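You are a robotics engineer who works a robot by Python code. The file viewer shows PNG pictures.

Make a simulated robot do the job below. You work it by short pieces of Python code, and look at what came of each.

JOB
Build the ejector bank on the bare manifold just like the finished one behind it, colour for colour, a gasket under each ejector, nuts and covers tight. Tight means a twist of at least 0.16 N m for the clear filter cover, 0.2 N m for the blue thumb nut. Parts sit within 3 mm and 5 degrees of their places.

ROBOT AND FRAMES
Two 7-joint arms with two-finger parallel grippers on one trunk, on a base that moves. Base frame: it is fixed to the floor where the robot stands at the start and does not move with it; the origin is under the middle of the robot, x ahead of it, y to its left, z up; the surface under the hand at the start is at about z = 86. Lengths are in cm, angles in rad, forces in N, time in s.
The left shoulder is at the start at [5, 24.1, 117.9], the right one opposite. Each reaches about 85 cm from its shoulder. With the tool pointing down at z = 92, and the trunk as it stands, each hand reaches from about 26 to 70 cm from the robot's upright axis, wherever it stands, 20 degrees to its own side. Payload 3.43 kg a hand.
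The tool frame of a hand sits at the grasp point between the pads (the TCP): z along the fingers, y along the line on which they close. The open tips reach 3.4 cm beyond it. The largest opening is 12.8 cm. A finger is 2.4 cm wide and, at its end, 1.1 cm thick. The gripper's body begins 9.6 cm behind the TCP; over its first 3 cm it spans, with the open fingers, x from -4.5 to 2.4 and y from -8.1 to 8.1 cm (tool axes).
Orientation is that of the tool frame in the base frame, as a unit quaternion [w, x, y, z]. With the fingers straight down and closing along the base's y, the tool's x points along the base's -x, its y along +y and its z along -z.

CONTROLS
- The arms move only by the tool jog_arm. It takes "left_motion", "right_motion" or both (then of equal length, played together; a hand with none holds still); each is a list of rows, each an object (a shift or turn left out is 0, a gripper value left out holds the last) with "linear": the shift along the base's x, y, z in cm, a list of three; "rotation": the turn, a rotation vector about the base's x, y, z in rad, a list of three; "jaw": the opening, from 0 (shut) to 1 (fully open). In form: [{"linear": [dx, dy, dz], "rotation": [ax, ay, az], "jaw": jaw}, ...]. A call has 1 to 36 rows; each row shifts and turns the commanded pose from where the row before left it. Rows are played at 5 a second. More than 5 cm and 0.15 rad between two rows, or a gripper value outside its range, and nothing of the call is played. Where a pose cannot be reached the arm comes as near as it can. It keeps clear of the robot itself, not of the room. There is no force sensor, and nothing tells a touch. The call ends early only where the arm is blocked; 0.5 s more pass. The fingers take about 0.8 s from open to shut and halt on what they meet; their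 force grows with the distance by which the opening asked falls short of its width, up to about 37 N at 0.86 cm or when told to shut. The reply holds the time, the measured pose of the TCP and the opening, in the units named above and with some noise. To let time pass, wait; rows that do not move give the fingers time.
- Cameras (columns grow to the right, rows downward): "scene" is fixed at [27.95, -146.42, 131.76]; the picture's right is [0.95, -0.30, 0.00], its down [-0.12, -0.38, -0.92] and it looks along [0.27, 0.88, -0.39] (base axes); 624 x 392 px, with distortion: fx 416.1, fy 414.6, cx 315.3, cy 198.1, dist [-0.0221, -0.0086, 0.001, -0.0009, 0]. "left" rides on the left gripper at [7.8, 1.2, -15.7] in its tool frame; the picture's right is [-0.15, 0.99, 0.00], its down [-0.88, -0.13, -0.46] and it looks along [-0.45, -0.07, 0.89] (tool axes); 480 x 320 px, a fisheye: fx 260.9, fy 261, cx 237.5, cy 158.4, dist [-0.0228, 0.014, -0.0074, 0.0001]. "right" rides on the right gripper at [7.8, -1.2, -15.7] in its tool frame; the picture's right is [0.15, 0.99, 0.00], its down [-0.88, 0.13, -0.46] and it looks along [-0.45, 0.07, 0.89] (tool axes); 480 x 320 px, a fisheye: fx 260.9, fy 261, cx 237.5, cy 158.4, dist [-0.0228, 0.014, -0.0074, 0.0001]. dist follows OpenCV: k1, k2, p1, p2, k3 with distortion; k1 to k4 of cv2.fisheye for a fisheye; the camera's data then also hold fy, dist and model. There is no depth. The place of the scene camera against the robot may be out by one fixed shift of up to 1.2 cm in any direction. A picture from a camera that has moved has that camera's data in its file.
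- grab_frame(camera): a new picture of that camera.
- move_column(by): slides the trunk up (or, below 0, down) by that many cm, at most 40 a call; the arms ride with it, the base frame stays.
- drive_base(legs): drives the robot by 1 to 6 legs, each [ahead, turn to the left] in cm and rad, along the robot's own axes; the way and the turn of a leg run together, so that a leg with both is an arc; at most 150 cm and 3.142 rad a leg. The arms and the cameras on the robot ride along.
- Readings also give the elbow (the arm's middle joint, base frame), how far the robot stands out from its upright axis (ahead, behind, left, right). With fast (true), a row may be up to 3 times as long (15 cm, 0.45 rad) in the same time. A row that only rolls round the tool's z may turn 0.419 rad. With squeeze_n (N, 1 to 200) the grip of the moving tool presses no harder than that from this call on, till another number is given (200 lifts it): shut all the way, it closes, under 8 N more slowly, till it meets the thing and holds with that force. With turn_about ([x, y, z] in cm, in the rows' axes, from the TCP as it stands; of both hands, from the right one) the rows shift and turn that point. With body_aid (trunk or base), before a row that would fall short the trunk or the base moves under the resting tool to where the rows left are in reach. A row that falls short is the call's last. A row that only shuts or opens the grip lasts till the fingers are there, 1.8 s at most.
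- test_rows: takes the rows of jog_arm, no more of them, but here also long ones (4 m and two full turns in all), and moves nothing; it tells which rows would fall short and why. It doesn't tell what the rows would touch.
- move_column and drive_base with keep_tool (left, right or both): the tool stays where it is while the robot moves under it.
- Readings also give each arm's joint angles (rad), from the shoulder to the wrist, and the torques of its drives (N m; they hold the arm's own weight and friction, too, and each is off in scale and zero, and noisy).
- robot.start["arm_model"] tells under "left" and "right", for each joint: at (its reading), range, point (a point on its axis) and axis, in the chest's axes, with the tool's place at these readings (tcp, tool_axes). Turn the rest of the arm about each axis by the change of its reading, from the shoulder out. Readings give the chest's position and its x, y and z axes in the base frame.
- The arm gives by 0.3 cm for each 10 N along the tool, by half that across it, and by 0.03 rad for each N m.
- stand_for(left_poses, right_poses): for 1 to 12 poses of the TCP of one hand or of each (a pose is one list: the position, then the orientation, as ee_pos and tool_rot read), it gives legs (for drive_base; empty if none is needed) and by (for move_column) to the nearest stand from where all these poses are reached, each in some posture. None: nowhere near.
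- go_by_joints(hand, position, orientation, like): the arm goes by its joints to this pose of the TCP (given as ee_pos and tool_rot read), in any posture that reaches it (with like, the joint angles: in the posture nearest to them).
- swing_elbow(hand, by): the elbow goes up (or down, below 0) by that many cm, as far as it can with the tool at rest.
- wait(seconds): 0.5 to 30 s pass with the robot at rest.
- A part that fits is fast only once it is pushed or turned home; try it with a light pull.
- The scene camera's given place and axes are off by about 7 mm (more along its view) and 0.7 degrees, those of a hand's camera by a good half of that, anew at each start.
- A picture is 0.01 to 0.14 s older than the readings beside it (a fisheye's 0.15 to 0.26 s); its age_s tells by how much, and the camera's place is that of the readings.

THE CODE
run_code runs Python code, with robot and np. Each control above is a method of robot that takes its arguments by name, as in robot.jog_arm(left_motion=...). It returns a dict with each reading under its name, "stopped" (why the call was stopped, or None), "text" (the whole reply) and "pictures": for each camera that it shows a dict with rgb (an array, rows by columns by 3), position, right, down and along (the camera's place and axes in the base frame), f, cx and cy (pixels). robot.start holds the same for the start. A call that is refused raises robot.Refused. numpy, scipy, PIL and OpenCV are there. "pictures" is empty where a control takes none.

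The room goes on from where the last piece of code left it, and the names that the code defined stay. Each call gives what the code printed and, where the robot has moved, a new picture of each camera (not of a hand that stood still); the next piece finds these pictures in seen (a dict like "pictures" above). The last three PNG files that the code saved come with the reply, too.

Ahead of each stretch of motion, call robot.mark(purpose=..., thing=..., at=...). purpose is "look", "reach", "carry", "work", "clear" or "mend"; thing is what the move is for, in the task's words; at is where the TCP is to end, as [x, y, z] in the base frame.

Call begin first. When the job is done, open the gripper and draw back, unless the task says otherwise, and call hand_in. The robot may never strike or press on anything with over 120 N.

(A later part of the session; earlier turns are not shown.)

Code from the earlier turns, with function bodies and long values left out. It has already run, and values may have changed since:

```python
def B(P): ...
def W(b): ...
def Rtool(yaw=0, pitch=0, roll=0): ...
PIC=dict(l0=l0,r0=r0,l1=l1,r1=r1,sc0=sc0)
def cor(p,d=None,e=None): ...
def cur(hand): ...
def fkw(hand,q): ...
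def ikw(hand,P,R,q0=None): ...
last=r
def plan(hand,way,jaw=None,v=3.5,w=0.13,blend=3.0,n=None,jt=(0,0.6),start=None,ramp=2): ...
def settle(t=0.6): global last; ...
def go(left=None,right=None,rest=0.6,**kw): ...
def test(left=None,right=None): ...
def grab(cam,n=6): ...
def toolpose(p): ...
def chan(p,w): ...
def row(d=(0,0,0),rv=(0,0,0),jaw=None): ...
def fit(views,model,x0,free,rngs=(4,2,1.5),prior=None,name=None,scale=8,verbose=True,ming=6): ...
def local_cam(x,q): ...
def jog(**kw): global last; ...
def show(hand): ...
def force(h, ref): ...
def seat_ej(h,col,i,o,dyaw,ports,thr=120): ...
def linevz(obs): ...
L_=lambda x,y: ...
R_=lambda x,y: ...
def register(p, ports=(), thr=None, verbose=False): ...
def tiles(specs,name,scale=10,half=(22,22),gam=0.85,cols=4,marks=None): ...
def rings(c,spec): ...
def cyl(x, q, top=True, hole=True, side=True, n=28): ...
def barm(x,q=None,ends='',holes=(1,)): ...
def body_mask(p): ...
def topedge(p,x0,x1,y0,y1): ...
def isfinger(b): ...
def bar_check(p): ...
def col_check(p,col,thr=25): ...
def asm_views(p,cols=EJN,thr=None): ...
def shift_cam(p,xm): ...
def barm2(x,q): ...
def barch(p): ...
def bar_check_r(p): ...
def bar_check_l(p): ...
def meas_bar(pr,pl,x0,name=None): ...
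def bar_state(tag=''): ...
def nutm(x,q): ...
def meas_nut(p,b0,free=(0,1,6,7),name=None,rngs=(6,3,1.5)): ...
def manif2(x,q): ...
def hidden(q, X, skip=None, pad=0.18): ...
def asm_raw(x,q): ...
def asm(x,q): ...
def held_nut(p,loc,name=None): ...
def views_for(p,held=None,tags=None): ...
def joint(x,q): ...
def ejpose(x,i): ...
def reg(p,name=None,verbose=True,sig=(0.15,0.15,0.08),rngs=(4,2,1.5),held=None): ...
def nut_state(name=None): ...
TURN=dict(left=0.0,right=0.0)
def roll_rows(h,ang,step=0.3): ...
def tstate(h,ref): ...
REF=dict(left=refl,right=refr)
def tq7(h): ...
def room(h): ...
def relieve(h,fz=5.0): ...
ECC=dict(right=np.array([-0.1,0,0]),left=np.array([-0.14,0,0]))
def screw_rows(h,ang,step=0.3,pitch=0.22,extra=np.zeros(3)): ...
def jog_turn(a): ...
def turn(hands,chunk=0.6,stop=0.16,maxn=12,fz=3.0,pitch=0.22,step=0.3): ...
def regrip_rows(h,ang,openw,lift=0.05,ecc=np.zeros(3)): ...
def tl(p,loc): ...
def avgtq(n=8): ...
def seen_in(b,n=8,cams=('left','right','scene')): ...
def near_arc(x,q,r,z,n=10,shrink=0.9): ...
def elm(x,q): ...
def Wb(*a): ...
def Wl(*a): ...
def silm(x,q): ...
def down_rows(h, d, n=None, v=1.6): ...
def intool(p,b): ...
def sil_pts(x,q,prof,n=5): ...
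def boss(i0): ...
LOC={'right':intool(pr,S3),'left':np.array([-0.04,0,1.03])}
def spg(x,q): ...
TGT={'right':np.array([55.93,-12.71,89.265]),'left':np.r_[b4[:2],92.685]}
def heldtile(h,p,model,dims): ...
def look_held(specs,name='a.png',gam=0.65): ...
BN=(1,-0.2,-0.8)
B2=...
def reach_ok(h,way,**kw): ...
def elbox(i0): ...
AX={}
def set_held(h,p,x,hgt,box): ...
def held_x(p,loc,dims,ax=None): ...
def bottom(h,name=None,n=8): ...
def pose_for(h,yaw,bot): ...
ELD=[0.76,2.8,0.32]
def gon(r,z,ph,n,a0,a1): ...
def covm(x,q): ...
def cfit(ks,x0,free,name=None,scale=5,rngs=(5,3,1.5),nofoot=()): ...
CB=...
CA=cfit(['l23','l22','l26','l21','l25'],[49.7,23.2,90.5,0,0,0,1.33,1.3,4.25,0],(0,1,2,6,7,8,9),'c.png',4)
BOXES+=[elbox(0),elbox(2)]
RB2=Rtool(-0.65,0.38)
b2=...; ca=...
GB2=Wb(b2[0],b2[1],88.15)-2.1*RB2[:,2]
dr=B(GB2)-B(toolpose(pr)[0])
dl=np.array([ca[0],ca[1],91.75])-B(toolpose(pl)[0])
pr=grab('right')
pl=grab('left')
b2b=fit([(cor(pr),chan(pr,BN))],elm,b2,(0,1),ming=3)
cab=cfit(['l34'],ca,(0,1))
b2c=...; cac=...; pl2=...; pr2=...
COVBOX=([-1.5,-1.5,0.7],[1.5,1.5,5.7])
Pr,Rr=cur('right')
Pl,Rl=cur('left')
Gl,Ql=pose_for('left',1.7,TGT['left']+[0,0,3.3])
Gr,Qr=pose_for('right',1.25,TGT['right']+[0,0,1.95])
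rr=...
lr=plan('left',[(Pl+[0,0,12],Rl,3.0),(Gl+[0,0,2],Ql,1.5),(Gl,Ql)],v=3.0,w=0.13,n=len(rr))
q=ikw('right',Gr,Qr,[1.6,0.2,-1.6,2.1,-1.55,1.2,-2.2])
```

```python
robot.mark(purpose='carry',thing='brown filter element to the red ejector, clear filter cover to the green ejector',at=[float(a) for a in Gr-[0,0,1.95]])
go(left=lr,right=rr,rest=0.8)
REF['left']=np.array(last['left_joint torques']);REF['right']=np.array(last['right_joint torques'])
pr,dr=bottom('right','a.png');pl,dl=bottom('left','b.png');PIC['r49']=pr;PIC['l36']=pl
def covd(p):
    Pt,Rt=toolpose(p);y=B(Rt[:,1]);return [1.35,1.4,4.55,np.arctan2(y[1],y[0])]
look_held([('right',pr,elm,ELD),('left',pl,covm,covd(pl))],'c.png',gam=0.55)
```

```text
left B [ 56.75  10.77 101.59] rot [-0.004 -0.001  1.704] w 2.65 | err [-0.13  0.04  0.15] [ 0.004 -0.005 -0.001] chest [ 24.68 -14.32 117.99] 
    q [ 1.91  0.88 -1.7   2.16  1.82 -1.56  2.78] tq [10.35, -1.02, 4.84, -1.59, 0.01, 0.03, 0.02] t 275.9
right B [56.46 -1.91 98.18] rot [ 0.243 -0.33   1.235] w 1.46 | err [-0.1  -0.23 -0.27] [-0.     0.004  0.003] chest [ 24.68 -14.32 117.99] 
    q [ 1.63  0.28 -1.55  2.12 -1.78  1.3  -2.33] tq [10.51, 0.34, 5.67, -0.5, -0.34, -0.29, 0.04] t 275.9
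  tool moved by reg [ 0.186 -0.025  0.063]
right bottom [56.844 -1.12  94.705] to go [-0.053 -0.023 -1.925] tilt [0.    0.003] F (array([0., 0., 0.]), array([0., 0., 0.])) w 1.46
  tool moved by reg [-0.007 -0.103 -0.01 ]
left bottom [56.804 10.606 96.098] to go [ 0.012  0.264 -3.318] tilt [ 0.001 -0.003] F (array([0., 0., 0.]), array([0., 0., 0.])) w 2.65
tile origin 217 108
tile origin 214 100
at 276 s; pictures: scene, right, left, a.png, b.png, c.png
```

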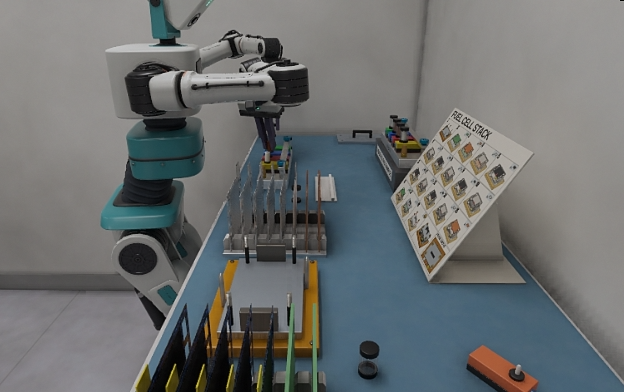

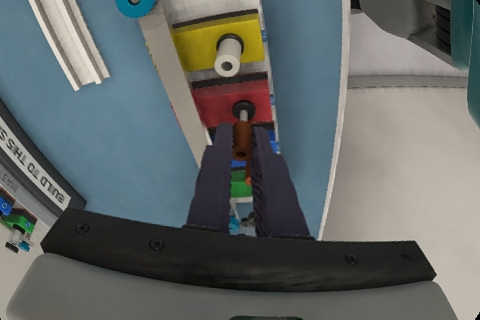

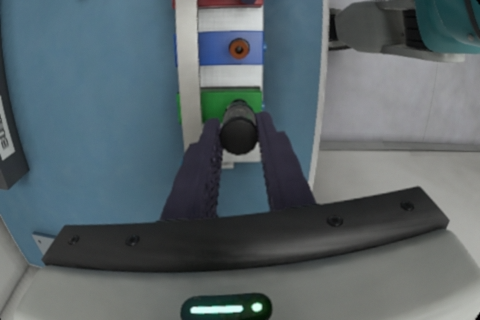

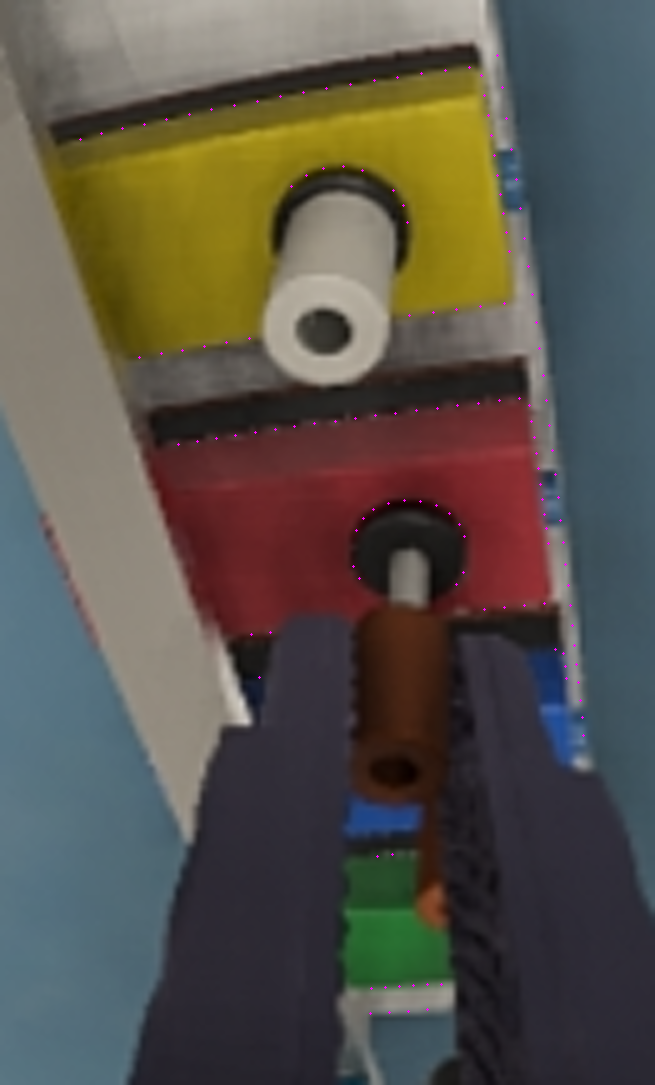

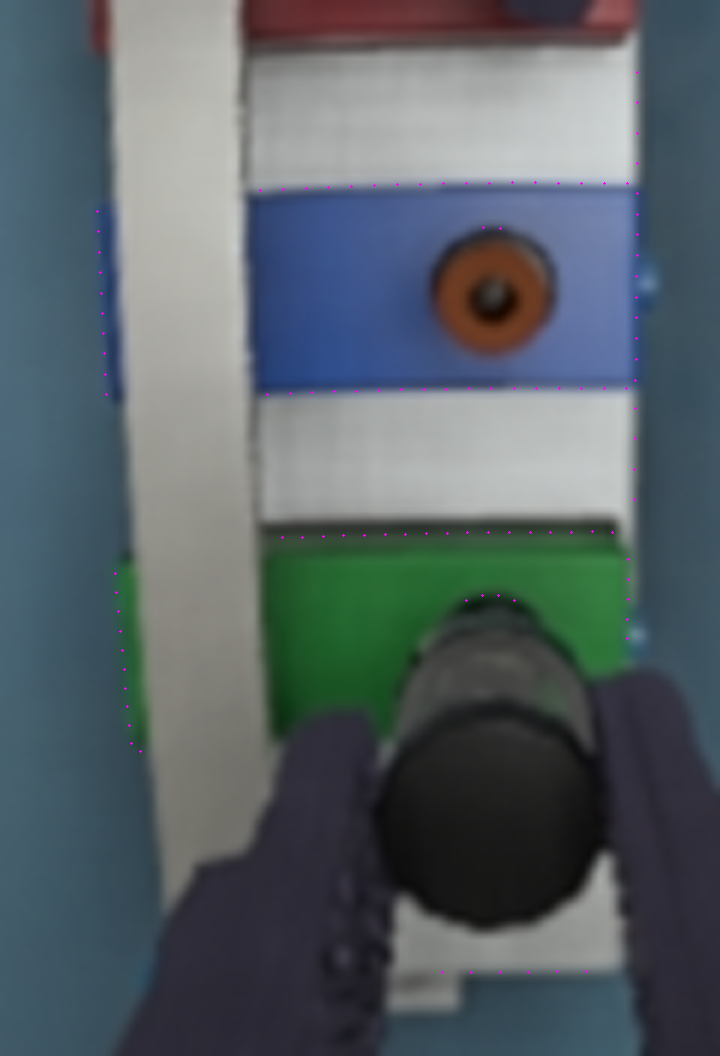

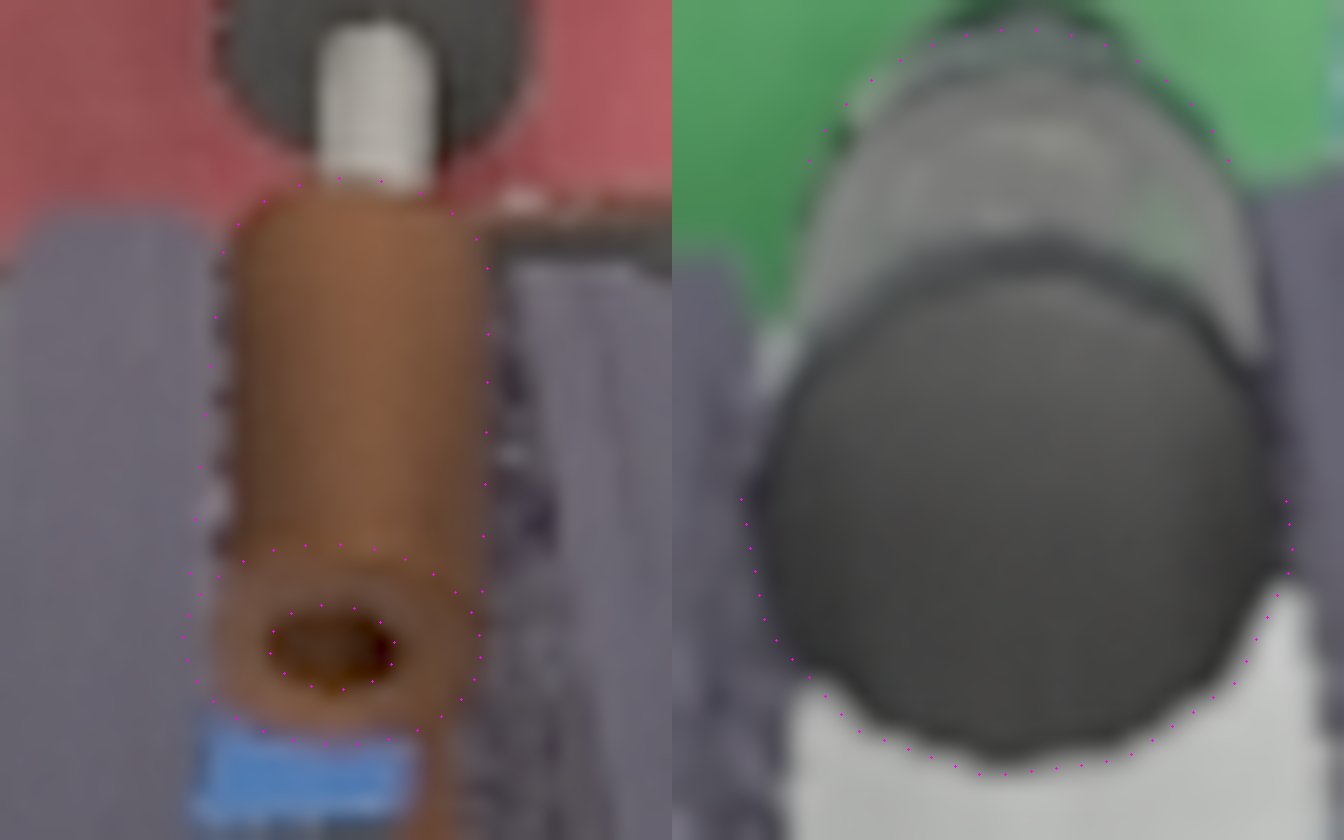

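```python
go(left=[row((0.01,0.26,-0.1)),row((0,0,-0.45)),row((0,0,-0.45))],right=[row((-0.05,-0.02,-0.15)),row((0,0,-0.35)),row((0,0,-0.35))],rest=0.6)
pr,dr=bottom('right');pl,dl=bottom('left')
if force('left',REF['left'])[0][2]<3 and force('right',REF['right'])[0][2]<4 and np.abs(dr[:2]).max()<0.15 and np.abs(dl[:2]).max()<0.25:
    go(left=down_rows('left',[dl[0],dl[1],dl[2]+0.35],3),right=down_rows('right',[dr[0]*0.5,dr[1]*0.5,dr[2]-0.6],3),rest=0.6)
    pr,dr=bottom('right');pl,dl=bottom('left')
look_held([('right',pr,elm,ELD),('left',pl,covm,covd(pl))],'c.png',gam=0.55)
```

```text
left B [ 56.66  10.98 100.53] rot [-0.004 -0.001  1.704] w 2.65 | err [-0.23 -0.02  0.09] [ 0.004 -0.005 -0.001] chest [ 24.67 -14.33 117.99] 
    q [ 1.89  0.89 -1.71  2.17  1.8  -1.55  2.78] tq [10.43, -1.0, 4.74, -1.59, -0.01, 0.04, 0.02] t 277.5
right B [56.42 -1.89 97.48] rot [ 0.244 -0.33   1.233] w 1.46 | err [-0.09 -0.18 -0.12] [0.    0.005 0.001] chest [ 24.67 -14.33 117.99] 
    q [ 1.62  0.28 -1.57  2.12 -1.8   1.29 -2.33] tq [10.71, 0.37, 5.82, -0.95, -0.68, -0.21, 0.03] t 277.5
  tool moved by reg [ 0.139 -0.036  0.078]
right bottom [56.812 -1.135 93.944] to go [-0.022 -0.007 -1.164] tilt [-0.001  0.002] F (array([-1. , -0.8,  0. ]), array([0.06, 0.11, 0.04])) w 1.46
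  tool moved by reg [ 0.008 -0.065  0.045]
left bottom [56.709 10.848 95.16 ] to go [ 0.107  0.022 -2.38 ] tilt [ 0.002 -0.003] F (array([-0. , -0. ,  0.2]), array([ 0.01,  0.01, -0.  ])) w 2.65
left B [56.77 10.97 98.73] rot [-0.004 -0.001  1.704] w 2.65 | err [-0.23 -0.05  0.32] [ 0.004 -0.005 -0.001] chest [ 24.6  -14.35 118.07] 
    q [ 1.84  0.89 -1.73  2.18  1.74 -1.52  2.78] tq [10.94, -0.5, 4.84, -1.19, 0.0, 0.0, 0.02] t 279.0
right B [56.45 -1.85 96.22] rot [ 0.245 -0.339  1.235] w 1.46 | err [-0.04 -0.14  0.39] [ 0.006 -0.002  0.003] chest [ 24.6  -14.35 118.07] 
    q [ 1.6   0.28 -1.59  2.13 -1.84  1.27 -2.32] tq [7.11, -0.24, 1.46, -0.57, 0.18, 0.18, 0.03] t 279.0
  tool moved by reg [ 0.124 -0.07   0.125]
right bottom [56.812 -1.136 92.838] to go [-0.022 -0.007 -0.058] tilt [0.002 0.007] F (array([ 0. , -1.8, 12.4]), array([0.02, 0.1 , 0.03])) w 1.46
  tool moved by reg [ 0.03  -0.094 -0.045]
left bottom [56.838 10.852 93.111] to go [-0.021  0.018 -0.331] tilt [-0.    -0.002] F (array([ 1.3, -0.5, -0.5]), array([ 0.08,  0.29, -0.  ])) w 2.65
tile origin 217 108
tile origin 214 100
at 279 s; pictures: scene, right, left, c.png
```

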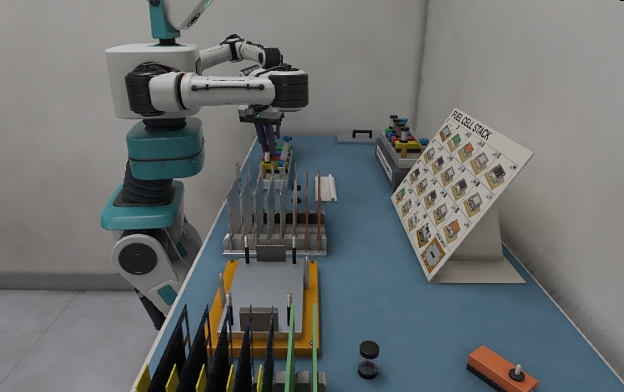

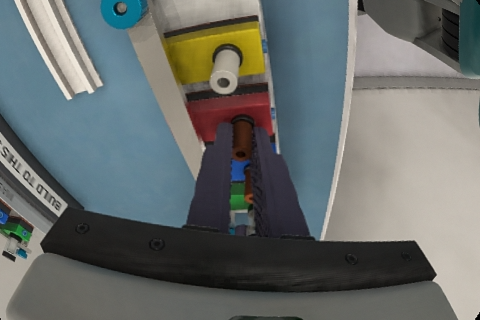

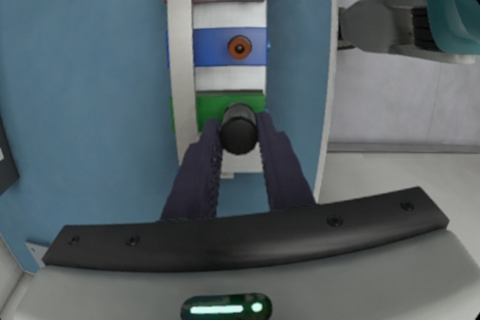

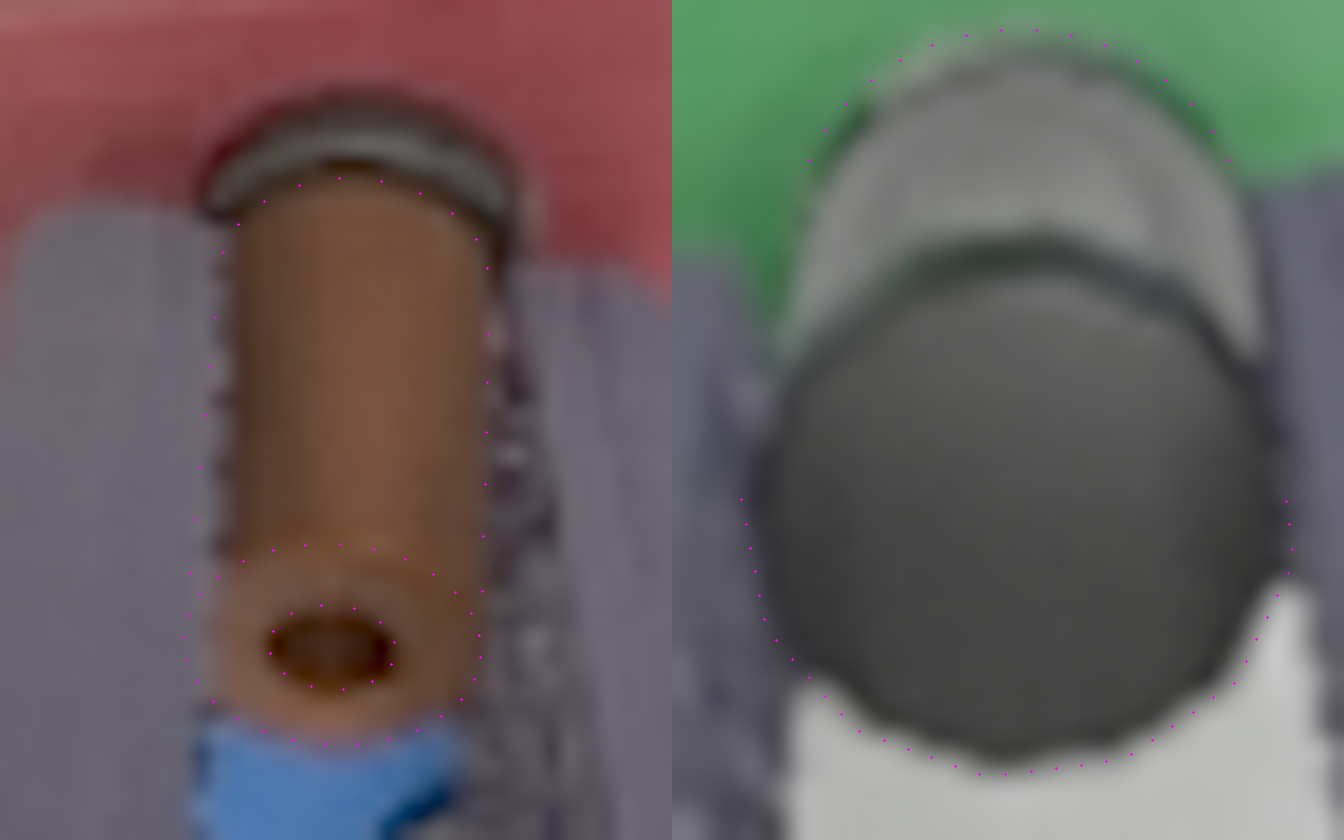

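```python
BOXES+=[elbox(1)]
robot.mark(purpose='clear',thing='brown filter element',at=[float(a) for a in cur('right')[0]+[0,0,5]])
jog(left_motion=[row((0,0,-0.25)),row((0,0,-0.25))],right_motion=[row((0,0,0.5)),row(jaw=3.2)])
show('left');show('right');print(force('left',REF['left']))
Pr,Rr=cur('right')
rr=plan('right',[(Pr+[0,0,5],Rr,1.5),(Wb(CB[0],CB[1],101),Rtool(0.64),3.5),(Wb(CB[0],CB[1],94.9),Rtool(0.64))],v=3.5,w=0.13,jaw=4.6,jt=(0.4,))
if test(None,rr):
    robot.mark(purpose='reach',thing='clear filter cover',at=Wl(CB[0],CB[1],91.9))
    go(right=rr,rest=0.7)
    pr=grab('right');PIC['r50']=pr
    cb=cfit(['r50'],[*CB[:2],90.85,0,0,0,1.35,1.41,4.5,0.116],(0,1,9),'b.png',8);print(B(toolpose(pr)[0]))
    pl,dl=bottom('left')
```

```text
left B [56.63 10.9  98.31] rot [-0.     0.002  1.701] w 2.65 | err [-0.38 -0.11  0.4 ] [ 0.005 -0.    -0.003] chest [ 24.6  -14.32 118.07] 
    q [ 1.84  0.89 -1.74  2.18  1.74 -1.51  2.79] tq [9.76, -0.55, 4.42, -1.89, -1.13, 0.76, 0.05] t 280.2
right B [56.46 -1.67 96.18] rot [ 0.235 -0.332  1.235] w 3.18 | err [-0.04  0.04 -0.15] [-0.006 -0.001  0.001] chest [ 24.6  -14.32 118.07] 
    q [ 1.6   0.28 -1.59  2.12 -1.83  1.28 -2.32] tq [10.75, -0.11, 5.81, -0.17, -0.36, -0.25, 0.03] t 280.2
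(array([-3.2,  0.5,  5.8]), array([ 0.  ,  0.59, -0.03]))
12 every row is in reach
right B [ 66.17 -24.07  94.9 ] rot [ 0.003 -0.004  0.639] w 4.56 | err [-0.13 -0.13 -0.15] [-0.001  0.     0.001] chest [ 24.63 -14.23 118.28] 
    q [ 1.62  0.81 -1.62  2.07 -1.55  1.54 -2.34] tq [10.54, 0.21, 5.37, -0.26, -0.03, 0.0, 0.04] t 283.6
flats 0.13 score [0.041 0.028 0.018 0.014 0.023 0.034 0.046 0.061 0.069 0.068 0.066 0.056]
fit n [52] med 0.18 x [ 66.215 -23.864  90.85    0.      0.      0.      1.35    1.41    4.5     0.129]
[ 66.254 -23.959  94.907]
  tool moved by reg [ 0.014 -0.075 -0.036]
left bottom [56.79  10.839 92.768] to go [0.026 0.031 0.012] tilt [-0.002 -0.002] F (array([-4.4,  0.6,  4.9]), array([-0.1 ,  0.11,  0.03])) w 2.65
at 284 s; pictures: scene, right, left, b.png
```

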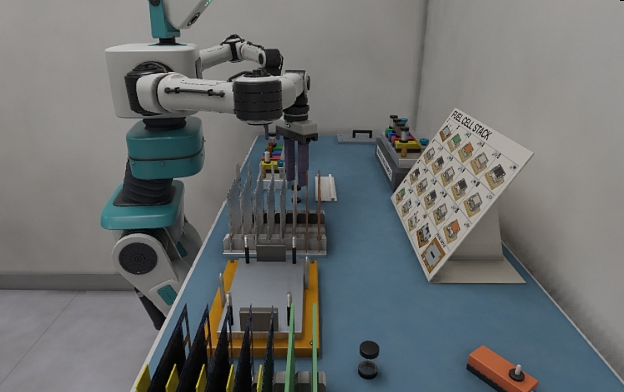

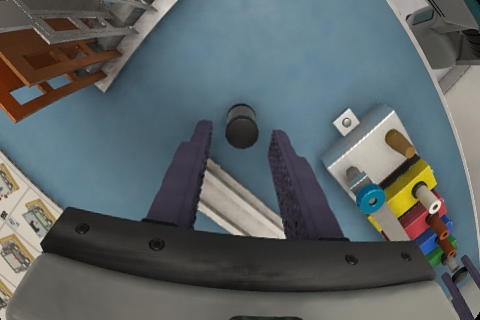

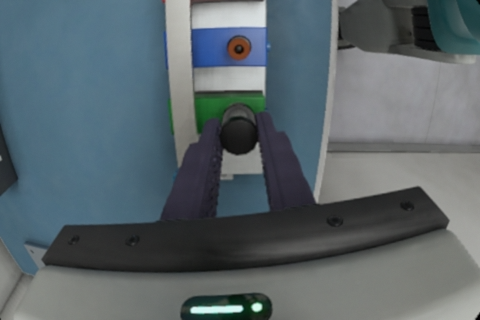

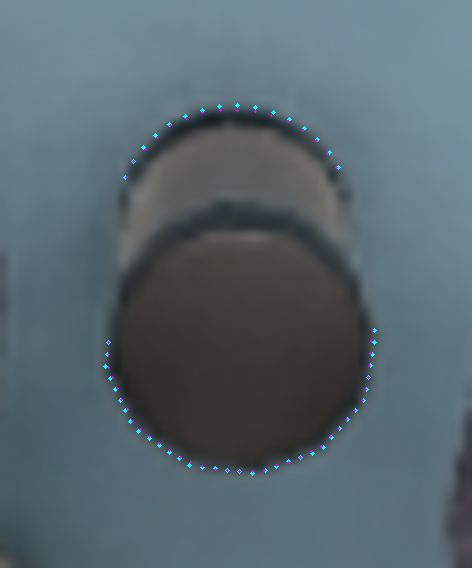

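```python
ECC['left']=np.array([0.05,0,0]);TURN['left']=0
robot.mark(purpose='work',thing='screw the clear filter cover on the green ejector; right hand takes the next cover',at=[float(a) for a in cur('left')[0]])
dr=np.array([cb[0],cb[1],91.88])-B(toolpose(pr)[0])
lr=screw_rows('left',1.2,0.3,0.2,extra=W(np.array([-0.05,0,0])))
r=jog(left_motion=lr,right_motion=down_rows('right',dr,4));TURN['left']+=1.2;tstate('left',REF['left']);show('right')
pr=grab('right');cbb=cfit(['r50'],cb,(0,1));PIC['r51']=pr;cbb=cfit(['r51'],cb,(0,1));print(intool(pr,cbb))
if tq7('left')<0.14 and abs(intool(pr,cbb)[1])<0.3:
    lr=screw_rows('left',1.2,0.3,0.2,extra=0.6*np.array(relieve('left',4.0)['linear']))
    r=jog(left_motion=lr,right_motion=[row(jaw=0),row(),row(),row()],squeeze_n=20);TURN['left']+=1.2;tstate('left',REF['left']);show('right')
    settle(0.5);pl,dl=bottom('left')
    pr2=grab('right');PIC['r52']=pr2;cbc=cfit(['r52'],cbb,(0,1),'b.png',8,rngs=(2,));print(intool(pr2,cbc),B(toolpose(pr2)[0]),last['right_width'])
```

```text
left turned 1.20 z 98.17 q7 1.592 tq7 0.0 w 2.65 (array([ 0.4, -2.6,  3.9]), array([0.04, 0.29, 0.02]))
right B [ 66.19 -23.88  91.9 ] rot [ 0.004 -0.001  0.639] w 4.56 | err [-0.07 -0.03 -0.12] [-0.     0.003  0.001] chest [ 24.6  -14.32 117.98] 
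    q [ 1.57  0.8  -1.66  2.07 -1.61  1.49 -2.33] tq [10.41, 0.45, 5.47, 0.39, -0.06, -0.05, 0.06] t 284.7
fit n [52] med 0.17 x [ 66.215 -23.864  90.85    0.      0.      0.      1.35    1.41    4.5     0.129]
fit n [52] med 0.20 x [ 66.219 -23.847  90.85    0.      0.      0.      1.35    1.41    4.5     0.129]
[0.063 0.004 1.006]
left turned 2.40 z 98.2 q7 0.398 tq7 -0.06 w 2.65 (array([ 0.8, -3.2,  4.7]), array([0.15, 0.54, 0.08]))
right B [ 66.2  -23.86  91.93] rot [ 0.005 -0.003  0.639] w 2.69 | err [-0.06 -0.01 -0.09] [0.001 0.001 0.001] chest [ 24.63 -14.43 118.11] 
    q [ 1.57  0.81 -1.66  2.07 -1.62  1.49 -2.33] tq [10.19, 0.39, 5.51, 0.47, -0.07, -0.02, 0.09] t 286.0
  tool moved by reg [0.127 0.133 0.045]
left bottom [56.832 10.894 92.748] to go [-0.016 -0.024  0.032] tilt [-0.003 -0.001] F (array([ 0.8, -3.1,  4.7]), array([0.17, 0.52, 0.03])) w 2.65
fit n [52] med 0.12 x [ 66.229 -23.827  90.85    0.      0.      0.      1.35    1.41    4.5     0.129]
[-0.048  0.009  1.068] [ 66.193 -23.867  91.917] 2.67
at 286 s; pictures: scene, right, left, b.png
```

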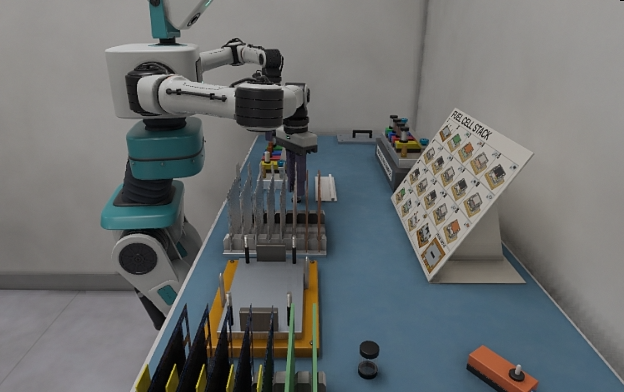

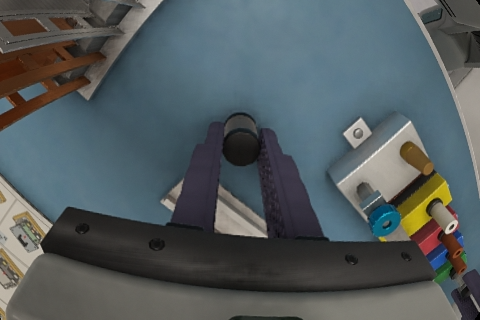

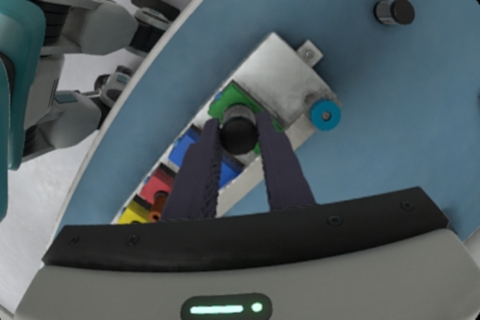

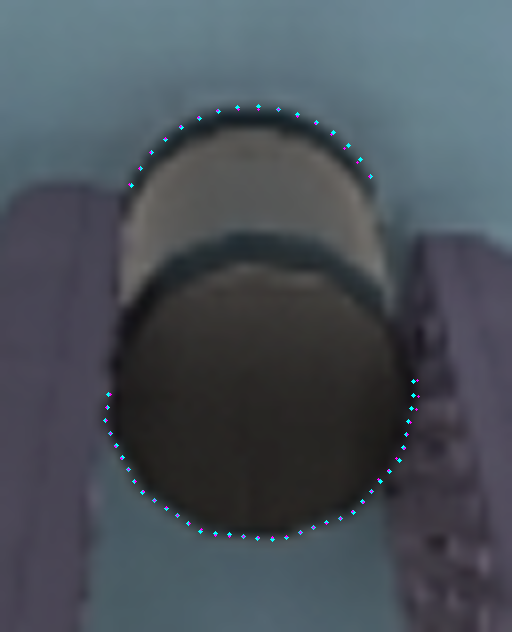

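```python
set_held('right',pr2,cbc,4.55,COVBOX);AX['right']=np.array([0,0,1.0]);LOC['right'][0]=0.0
robot.mark(purpose='work',thing='screw the clear filter cover on the green ejector',at=[float(a) for a in cur('left')[0]])
turn(['left'],chunk=1.1,step=0.3,pitch=0.15,maxn=3,stop=0.15,fz=4.0)
settle(0.5);pl,dl=bottom('left');PIC['l37']=pl
look_held([('left',pl,covm,covd(pl))],'c.png',gam=0.55)
```

```text
right [-0.048  0.     1.068] [0.004 0.    1.   ]
left turned 3.50 z 98.02 q7 -0.696 tq7 -0.05 w 2.65 (array([-3.4, -3.7,  5.1]), array([-0.04,  0.34,  0.07]))
left turned 4.60 z 98.0 q7 -1.794 tq7 -0.02 w 2.65 (array([-2.8, -1.4,  7.7]), array([0.2 , 0.69, 0.04]))
left turned 5.70 z 98.13 q7 -2.894 tq7 -0.03 w 2.65 (array([-2.6,  1.3,  4.5]), array([-0.03,  0.48,  0.05]))
  tool moved by reg [ 0.141 -0.136 -0.019]
left bottom [56.806 10.875 92.62 ] to go [ 0.01  -0.005  0.16 ] tilt [-0.007  0.003] F (array([-2.9,  1.5,  5.2]), array([-0.06,  0.43,  0.  ])) w 2.65
tile origin 214 99
at 291 s; pictures: scene, left, c.png
```

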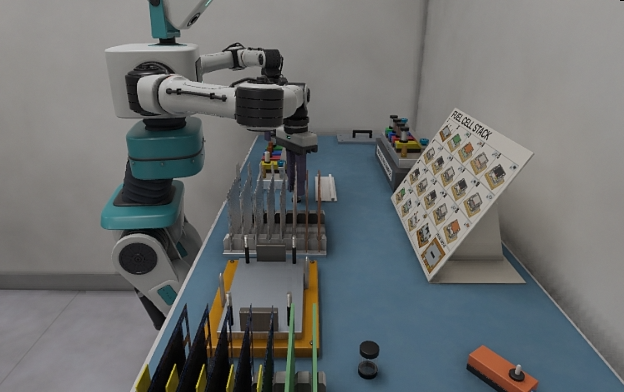

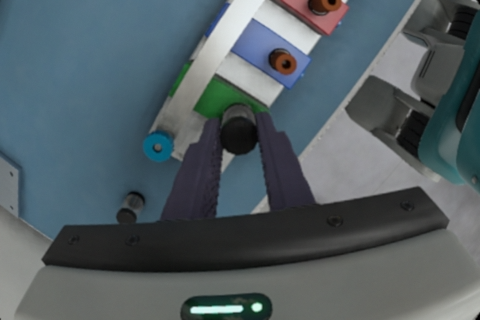

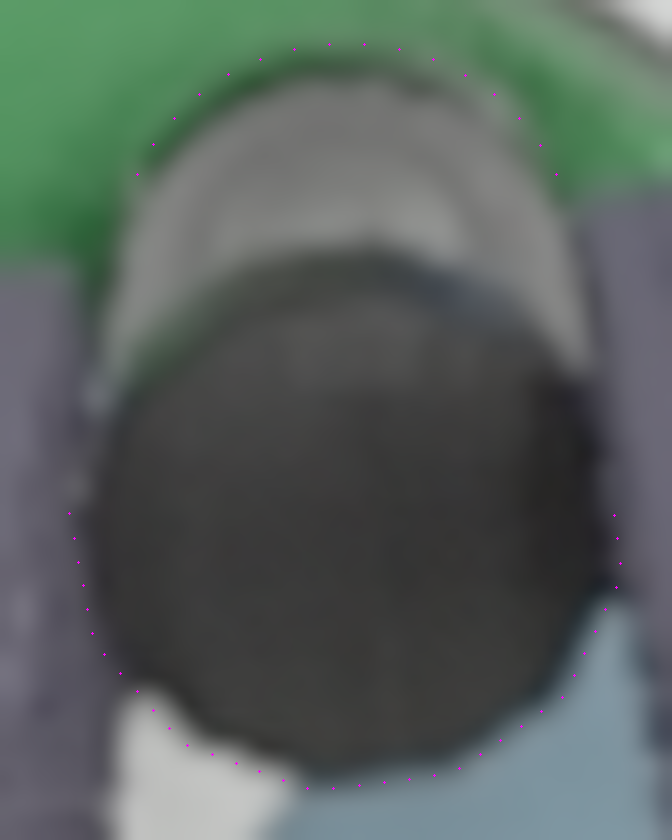

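```python
TGT['right']=np.r_[boss(0)[:2]+[0.0,0.012],92.78]
Pr,Rr=cur('right')
for yaw in(1.5,1.6):
    Gr,Qr=pose_for('right',yaw,TGT['right']+[0,0,3.3]);print(yaw,ikw('right',Gr,Qr,[1.68,0.22,-1.5,1.95,-1.44,1.6,-2.7]))
Gr,Qr=pose_for('right',1.6,TGT['right']+[0,0,3.3])
L=regrip_rows('left',5.76,4.0,lift=0.1,ecc=np.array([0.03,0,0]))
rr=plan('right',[(Pr+[0,0,11.5],Rr,3.0),(Gr+[0,0,1.8],Qr,1.5),(Gr,Qr)],v=3.0,w=0.13,n=len(L)-4)
print(len(L),len(rr))
if test(L[2:-2],rr):
    jog(left_motion=L[:2])
    robot.mark(purpose='carry',thing='clear filter cover to the yellow ejector; left hand winds back on its cover',at=[float(a) for a in Gr-[0,0,3.3]])
    go(left=L[2:-2],right=rr,rest=0.6)
    REF['right']=np.array(last['right_joint torques']);REF['left']=np.array(last['left_joint torques'])
    pr,dr=bottom('right');PIC['r53']=pr
    pl=grab('left');reg(pl,held=COVBOX);PIC['l38']=pl;print(B(toolpose(pl)[0]),TGT['left'])
    look_held([('right',pr,covm,covd(pr))],'c.png',gam=0.55)
```

```text
1.5 (array([ 1.715,  0.214, -1.469,  1.923, -1.391,  1.645, -2.733]), np.float64(2.5362344375466762e-08))
1.6 (array([ 1.664,  0.208, -1.422,  1.923, -1.425,  1.696, -2.825]), np.float64(2.43827615588114e-05))
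19 15
15 every row is in reach
left B [56.62 10.92 98.24] rot [-0.001  0.007  1.762] w 4.08 | err [-0.23  0.    0.04] [ 0.005 -0.001 -0.002] chest [ 24.71 -14.35 117.98] 
    q [ 1.87  0.89 -1.78  2.18  1.75 -1.49  2.84] tq [10.05, -0.39, 4.83, -1.2, 0.0, 0.02, 0.01] t 295.4
right B [ 56.72  -7.23 101.65] rot [ 0.003 -0.002  1.595] w 2.67 | err [-0.07 -0.03 -0.16] [ 0.002  0.002 -0.002] chest [ 24.71 -14.35 117.98] 
    q [ 1.73  0.22 -1.48  1.93 -1.38  1.63 -2.83] tq [11.12, 0.59, 5.61, -1.24, -0.05, 0.0, 0.03] t 295.4
  tool moved by reg [ 0.057 -0.142  0.094]
right bottom [56.865 -7.29  96.083] to go [-0.101  0.11  -3.303] tilt [0.001 0.002] F (array([0., 0., 0.]), array([0., 0., 0.])) w 2.67
fit n [23, 52, 25] med 0.17 x [58.647  1.886 89.241  0.     0.    -0.     9.06  33.42   0.262]
  tool moved by reg [ 0.107 -0.08   0.024]
[56.821 10.85  98.306] [56.816 10.87  92.78 ]
tile origin 217 110
at 295 s; pictures: scene, right, left, c.png
```

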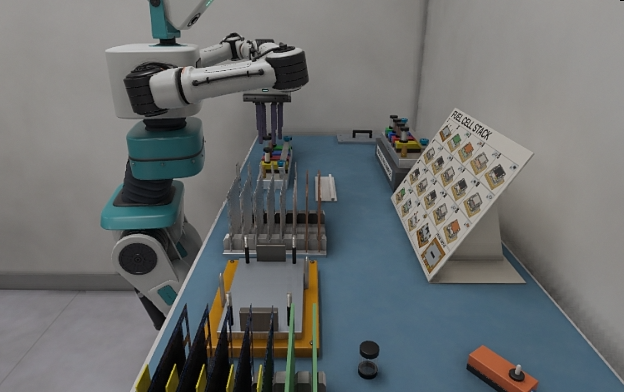

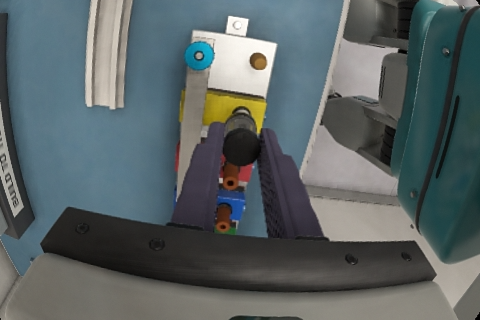

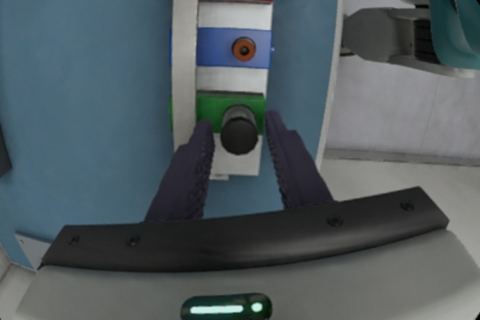

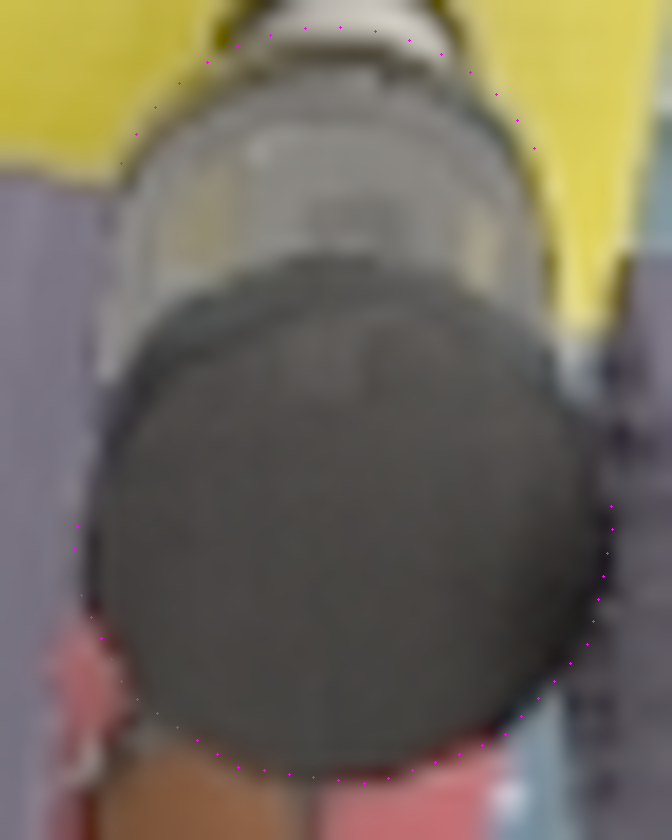

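```python
LOC['right'][0]=-0.015
go(left=[row((0,0,-0.08),jaw=0)],right=[row((-0.1,0.1,-0.15)),row((0,0,-0.9)),row((0,0,-0.9)),row((0,0,-0.6)),row((0,0,-0.35))],rest=0.6,squeeze_n=20)
pr,dr=bottom('right')
if force('right',REF['right'])[0][2]<3 and np.abs(dr[:2]).max()<0.2:
    go(right=[row((dr[0],dr[1],-0.1)),row((0,0,dr[2]-0.1))],rest=0.5)
    pr,dr=bottom('right')
pl=grab('left');reg(pl,held=COVBOX,verbose=False);print(B(toolpose(pl)[0]),last['left_width'],force('left',REF['left']))
test(screw_rows('left',5.7,0.3,0.15),screw_rows('right',5.7,0.3,0.15))
```

```text
left B [56.72 10.84 98.28] rot [-0.001  0.007  1.762] w 2.68 | err [-0.13 -0.08  0.16] [ 0.005 -0.001 -0.002] chest [ 24.71 -14.35 117.98] 
    q [ 1.87  0.89 -1.78  2.18  1.75 -1.49  2.84] tq [10.6, -1.01, 4.75, -1.11, -0.01, 0.02, 0.02] t 297.2
right B [56.71 -7.1  98.65] rot [0.002 0.    1.595] w 2.67 | err [ 0.02 -0.01 -0.26] [ 0.001  0.003 -0.002] chest [ 24.71 -14.35 117.98] 
    q [ 1.68  0.22 -1.53  1.94 -1.45  1.59 -2.82] tq [11.11, 0.22, 5.69, -0.93, -0.04, 0.01, 0.04] t 297.2
  tool moved by reg [ 0.17  -0.141  0.126]
right bottom [56.784 -7.175 93.143] to go [-0.02  -0.005 -0.363] tilt [-0.001  0.001] F (array([ 0.9, -0. , -0.1]), array([0.01, 0.19, 0.01])) w 2.67
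right B [56.68 -7.08 98.36] rot [0.    0.    1.595] w 2.65 | err [0.01 0.02 0.01] [-0.     0.001 -0.002] chest [ 24.69 -14.35 117.98] 
    q [ 1.67  0.22 -1.53  1.95 -1.46  1.59 -2.82] tq [10.44, 0.52, 4.82, -1.1, -0.47, -0.05, 0.04] t 298.3
  tool moved by reg [ 0.155 -0.187  0.051]
right bottom [56.72  -7.201 92.767] to go [0.044 0.021 0.013] tilt [-0.002  0.003] F (array([-0.3, -0.4,  3.4]), array([-0.09,  0.29,  0.01])) w 2.65
  tool moved by reg [ 0.011 -0.048 -0.022]
[56.788 10.833 98.232] 2.68 (array([ 0.9,  0.7, -0.7]), array([-0.13,  0.06,  0.01]))
19 every row is in reach
at 298 s; pictures: scene, right, left
```

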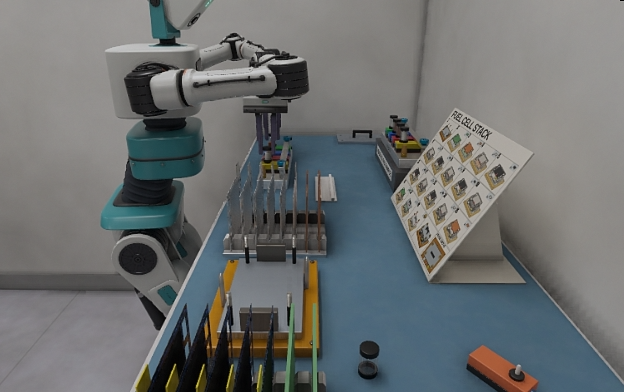

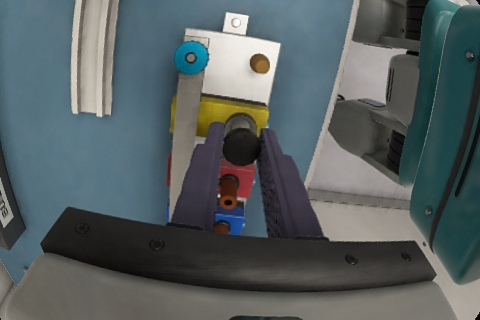

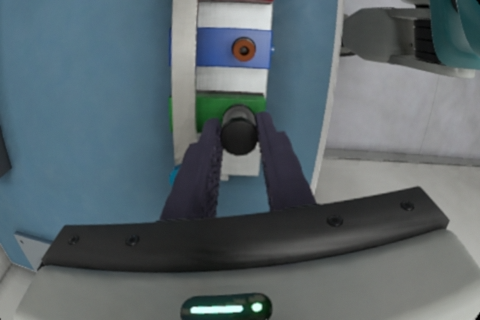

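```python
ECC['left']=np.array([0.0,0,0]);ECC['right']=np.array([0.0,0,0]);TURN['right']=0
def turn2(hands,chunk=1.9,stop=0.15,fz=3.5,pitch=0.15,step=0.32,maxn=6):
    for k in range(maxn):
        if any(tq7(h)>=stop for h in hands) or min(room(h) for h in hands)<0.12: break
        ang=min([chunk]+[room(h) for h in hands])
        a={h+'_motion':screw_rows(h,ang,step,pitch,extra=0.6*np.array(relieve(h,fz)['linear'])) for h in hands}
        r=jog_turn(a)
        for h in hands: TURN[h]+=ang;tstate(h,REF[h])
        if r['stopped']: break
def cov_state(h,name=None):
    p=grab(h,8);reg(p,held=COVBOX,verbose=False);Pt,Rt=toolpose(p);e=Rt.T@(W(np.r_[TGT[h][:2],B(Pt)[2]-2])-Pt)
    print(h,'tool',B(Pt).round(3),'axis in tool',e[:2].round(2),'w',last[h+'_width'],'tq',round(tq7(h),2));return p,np.array([e[0],e[1],0])
robot.mark(purpose='work',thing='screw on the clear filter covers (green and yellow ejectors)',at=[float(a) for a in cur('right')[0]])
turn2(['left','right'])
settle(0.5);pl,el=cov_state('left');pr,er=cov_state('right')
```

```text
left turned 7.60 z 98.13 q7 0.949 tq7 -0.04 w 2.68 (array([ 4.4, -4.3, -1. ]), array([-0.22,  0.25,  0.05]))
right turned 1.90 z 98.33 q7 -0.929 tq7 0.08 w 2.65 (array([-0.1, -0.6,  5.4]), array([-0.01,  0.05,  0.05]))
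left turned 9.50 z 98.08 q7 -0.944 tq7 -0.04 w 2.68 (array([ 2.3, -3.3,  1.6]), array([-0.  ,  0.46,  0.05]))
right turned 3.80 z 98.19 q7 0.937 tq7 0.12 w 2.65 (array([-3. , -3. ,  5.3]), array([ 0.18, -0.29,  0.09]))
left turned 11.40 z 97.91 q7 -2.848 tq7 -0.04 w 2.68 (array([-2.6, -0.6,  4.3]), array([-0.04,  0.12,  0.05]))
right turned 5.70 z 98.3 q7 2.768 tq7 0.07 w 2.65 (array([-3.5,  3.1,  2.7]), array([-0.11, -0.94,  0.04]))
  tool moved by reg [ 0.209 -0.099  0.018]
left tool [56.85  10.858 98.014] axis in tool [-0.03  0.  ] w 2.68 tq 0.04
  tool moved by reg [ 0.215 -0.11  -0.002]
right tool [56.728 -7.212 98.267] axis in tool [-0.   -0.05] w 2.65 tq 0.01
at 304 s; pictures: scene, right, left
```

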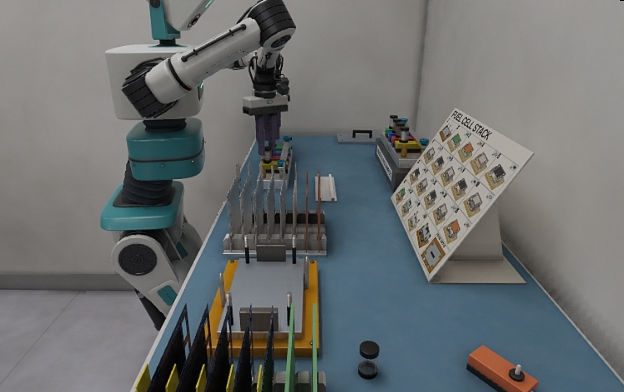

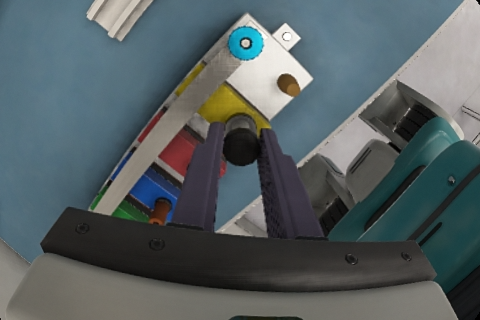

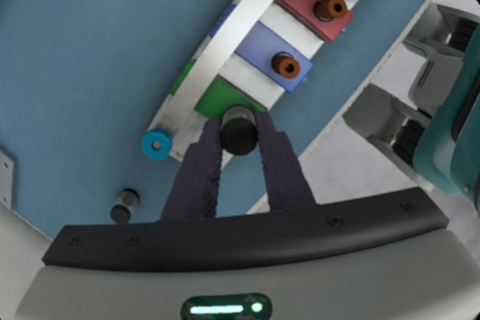

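```python
def regrip2(hands,ang,eccs,sq=20,openw=4.0):
    a={h+'_motion':regrip_rows(h,ang,openw,lift=0.06,ecc=eccs[h]) for h in hands}
    for k in a: a[k]=a[k][:-2]
    r=jog(**a)
    for h in hands: REF[h]=np.array(last[h+'_joint torques'])
    r=jog(**{h+'_motion':[row(jaw=0)] for h in hands},squeeze_n=sq)
    for h in hands: show(h)
    return r
show('right')
r=regrip2(['left','right'],5.6,{'left':el*0.7,'right':er*0.7})
pl,el=cov_state('left');pr,er=cov_state('right')
if r['stopped'] is None and max(np.abs(el).max(),np.abs(er).max())<0.3 and abs(last['left_width']-2.68)<0.15 and abs(last['right_width']-2.68)<0.15:
    ECC['left']=np.array([0.7*el[0],0,0]);ECC['right']=np.array([0.7*er[0],0,0])
    turn2(['left','right'],chunk=1.87,maxn=3)
    settle(0.5);pl,el=cov_state('left');pr,er=cov_state('right')
```

```text
right B [56.5  -7.11 98.3 ] rot [0.002 0.    2.179] w 2.65 | err [-0.14  0.02 -0.  ] [-0.     0.003 -0.002] chest [ 24.63 -14.17 117.75] 
    q [ 2.08  0.16 -1.9   1.95 -1.16  1.18  2.77] tq [9.4, 1.93, 3.67, -1.58, 0.15, 0.54, 0.06] t 303.9
left B [56.59 10.84 97.9 ] rot [-0.004  0.013  1.662] w 2.69 | err [-0.27 -0.03 -0.04] [ 0.002  0.001 -0.002] chest [ 24.81 -14.29 118.  ] 
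    q [ 1.87  0.89 -1.78  2.18  1.75 -1.48  2.74] tq [9.89, -1.18, 4.74, -1.35, -0.02, 0.01, 0.01] t 309.2
right B [56.48 -7.13 98.06] rot [0.002 0.003 1.495] w 2.66 | err [-0.14 -0.06 -0.27] [ 0.     0.003 -0.002] chest [ 24.81 -14.29 118.  ] 
    q [ 1.67  0.21 -1.54  1.95 -1.46  1.59 -2.72] tq [10.37, -0.53, 5.62, -0.03, 0.56, -0.19, 0.07] t 309.2
  tool moved by reg [ 0.136 -0.04   0.123]
left tool [56.818 10.809 98.074] axis in tool [-0.08 -0.02] w 2.69 tq 0.02
  tool moved by reg [ 0.143 -0.124  0.029]
right tool [56.702 -7.219 98.157] axis in tool [-0.05 -0.06] w 2.66 tq 0.03
left turned 13.27 z 97.98 q7 0.88 tq7 -0.01 w 2.69 (array([ 3.3, -4.2,  1.5]), array([-0.01,  0.39, -0.03]))
right turned 7.57 z 98.15 q7 -0.859 tq7 0.11 w 2.66 (array([ 2.2, -2. ,  3.1]), array([ 0.03, -0.13,  0.02]))
left turned 15.14 z 97.93 q7 -0.981 tq7 -0.02 w 2.69 (array([-1. , -1.6,  5.7]), array([-0.07,  0.61, -0.02]))
right turned 9.44 z 97.98 q7 0.993 tq7 0.09 w 2.66 (array([-0.9, -2.9,  2.6]), array([ 0.18, -0.61,  0.  ]))
left turned 17.01 z 97.85 q7 -2.852 tq7 -0.04 w 2.69 (array([-0.6,  0. ,  2.9]), array([-0.1 ,  0.49, -0.  ]))
right turned 11.31 z 97.91 q7 2.801 tq7 0.1 w 2.66 (array([-3.1, -0.5,  2.7]), array([ 0.28, -1.12,  0.02]))
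  tool moved by reg [ 0.205 -0.17  -0.013]
left tool [56.885 10.836 97.883] axis in tool [-0.08  0.01] w 2.69 tq 0.05
  tool moved by reg [ 0.233 -0.195  0.116]
right tool [56.741 -7.22  98.068] axis in tool [-0.03 -0.05] w 2.66 tq 0.03
at 315 s; pictures: scene
```

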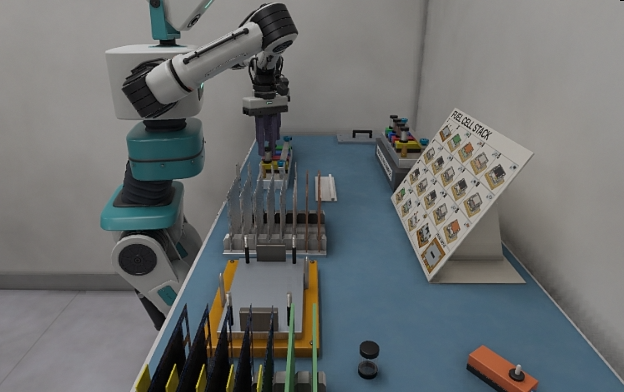

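```python
r=regrip2(['left','right'],5.6,{'left':el*0.7,'right':er*0.7})
pl,el=cov_state('left');pr,er=cov_state('right')
if r['stopped'] is None and max(np.abs(el).max(),np.abs(er).max())<0.3 and abs(last['left_width']-2.68)<0.15 and abs(last['right_width']-2.68)<0.15:
    ECC['left']=np.array([0.7*el[0],0,0]);ECC['right']=np.array([0.7*er[0],0,0])
    turn2(['left','right'],chunk=1.12,step=0.28,maxn=5,stop=0.15)
    settle(0.5);pl,el=cov_state('left');pr,er=cov_state('right')
```

```text
left B [56.7  10.7  97.96] rot [-0.004  0.009  1.651] w 2.63 | err [-0.17 -0.17  0.08] [ 0.008  0.003 -0.003] chest [ 24.79 -14.29 118.  ] 
    q [ 1.88  0.88 -1.79  2.18  1.75 -1.47  2.73] tq [10.58, -0.57, 5.3, -2.01, -0.79, 0.44, 0.06] t 320.0
right B [56.47 -7.11 97.64] rot [0.    0.    1.488] w 2.67 | err [-0.19 -0.05 -0.3 ] [0.001 0.003 0.001] chest [ 24.79 -14.29 118.  ] 
    q [ 1.66  0.22 -1.54  1.95 -1.47  1.58 -2.7 ] tq [10.57, -0.57, 5.74, 0.24, 0.63, -0.2, 0.06] t 320.0
  tool moved by reg [ 0.084 -0.086  0.023]
left tool [56.815 10.69  97.997] axis in tool [-0.2  -0.02] w 2.63 tq -0.03
  tool moved by reg [ 0.113 -0.136  0.028]
right tool [56.694 -7.224 97.714] axis in tool [-0.05 -0.06] w 2.67 tq 0.01
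left turned 18.13 z 98.02 q7 1.611 tq7 0.03 w 2.63 (array([ 0.2, -2.1,  1. ]), array([-0.24, -0.21, -0.04]))
right turned 12.43 z 97.61 q7 -1.588 tq7 0.06 w 2.67 (array([2.4, 0.7, 2.5]), array([-0.17, -0.31, -0.03]))
left turned 19.25 z 97.9 q7 0.508 tq7 -0.28 w 2.63 (array([ 0.3, -3.6,  2.8]), array([-0.22, -0.09,  0.27]))
right turned 13.55 z 97.58 q7 -0.475 tq7 0.09 w 2.67 (array([ 2.6, -1.1,  2.4]), array([-0.3 , -0.33,  0.  ]))
  tool moved by reg [ 0.049  0.103 -0.035]
left tool [56.688 10.962 97.933] axis in tool [-0.17 -0.  ] w 2.63 tq 0.2
  tool moved by reg [0.053 0.049 0.007]
right tool [56.71  -7.076 97.644] axis in tool [-0.11 -0.04] w 2.67 tq 0.04
at 323 s; pictures: scene, right, left
```

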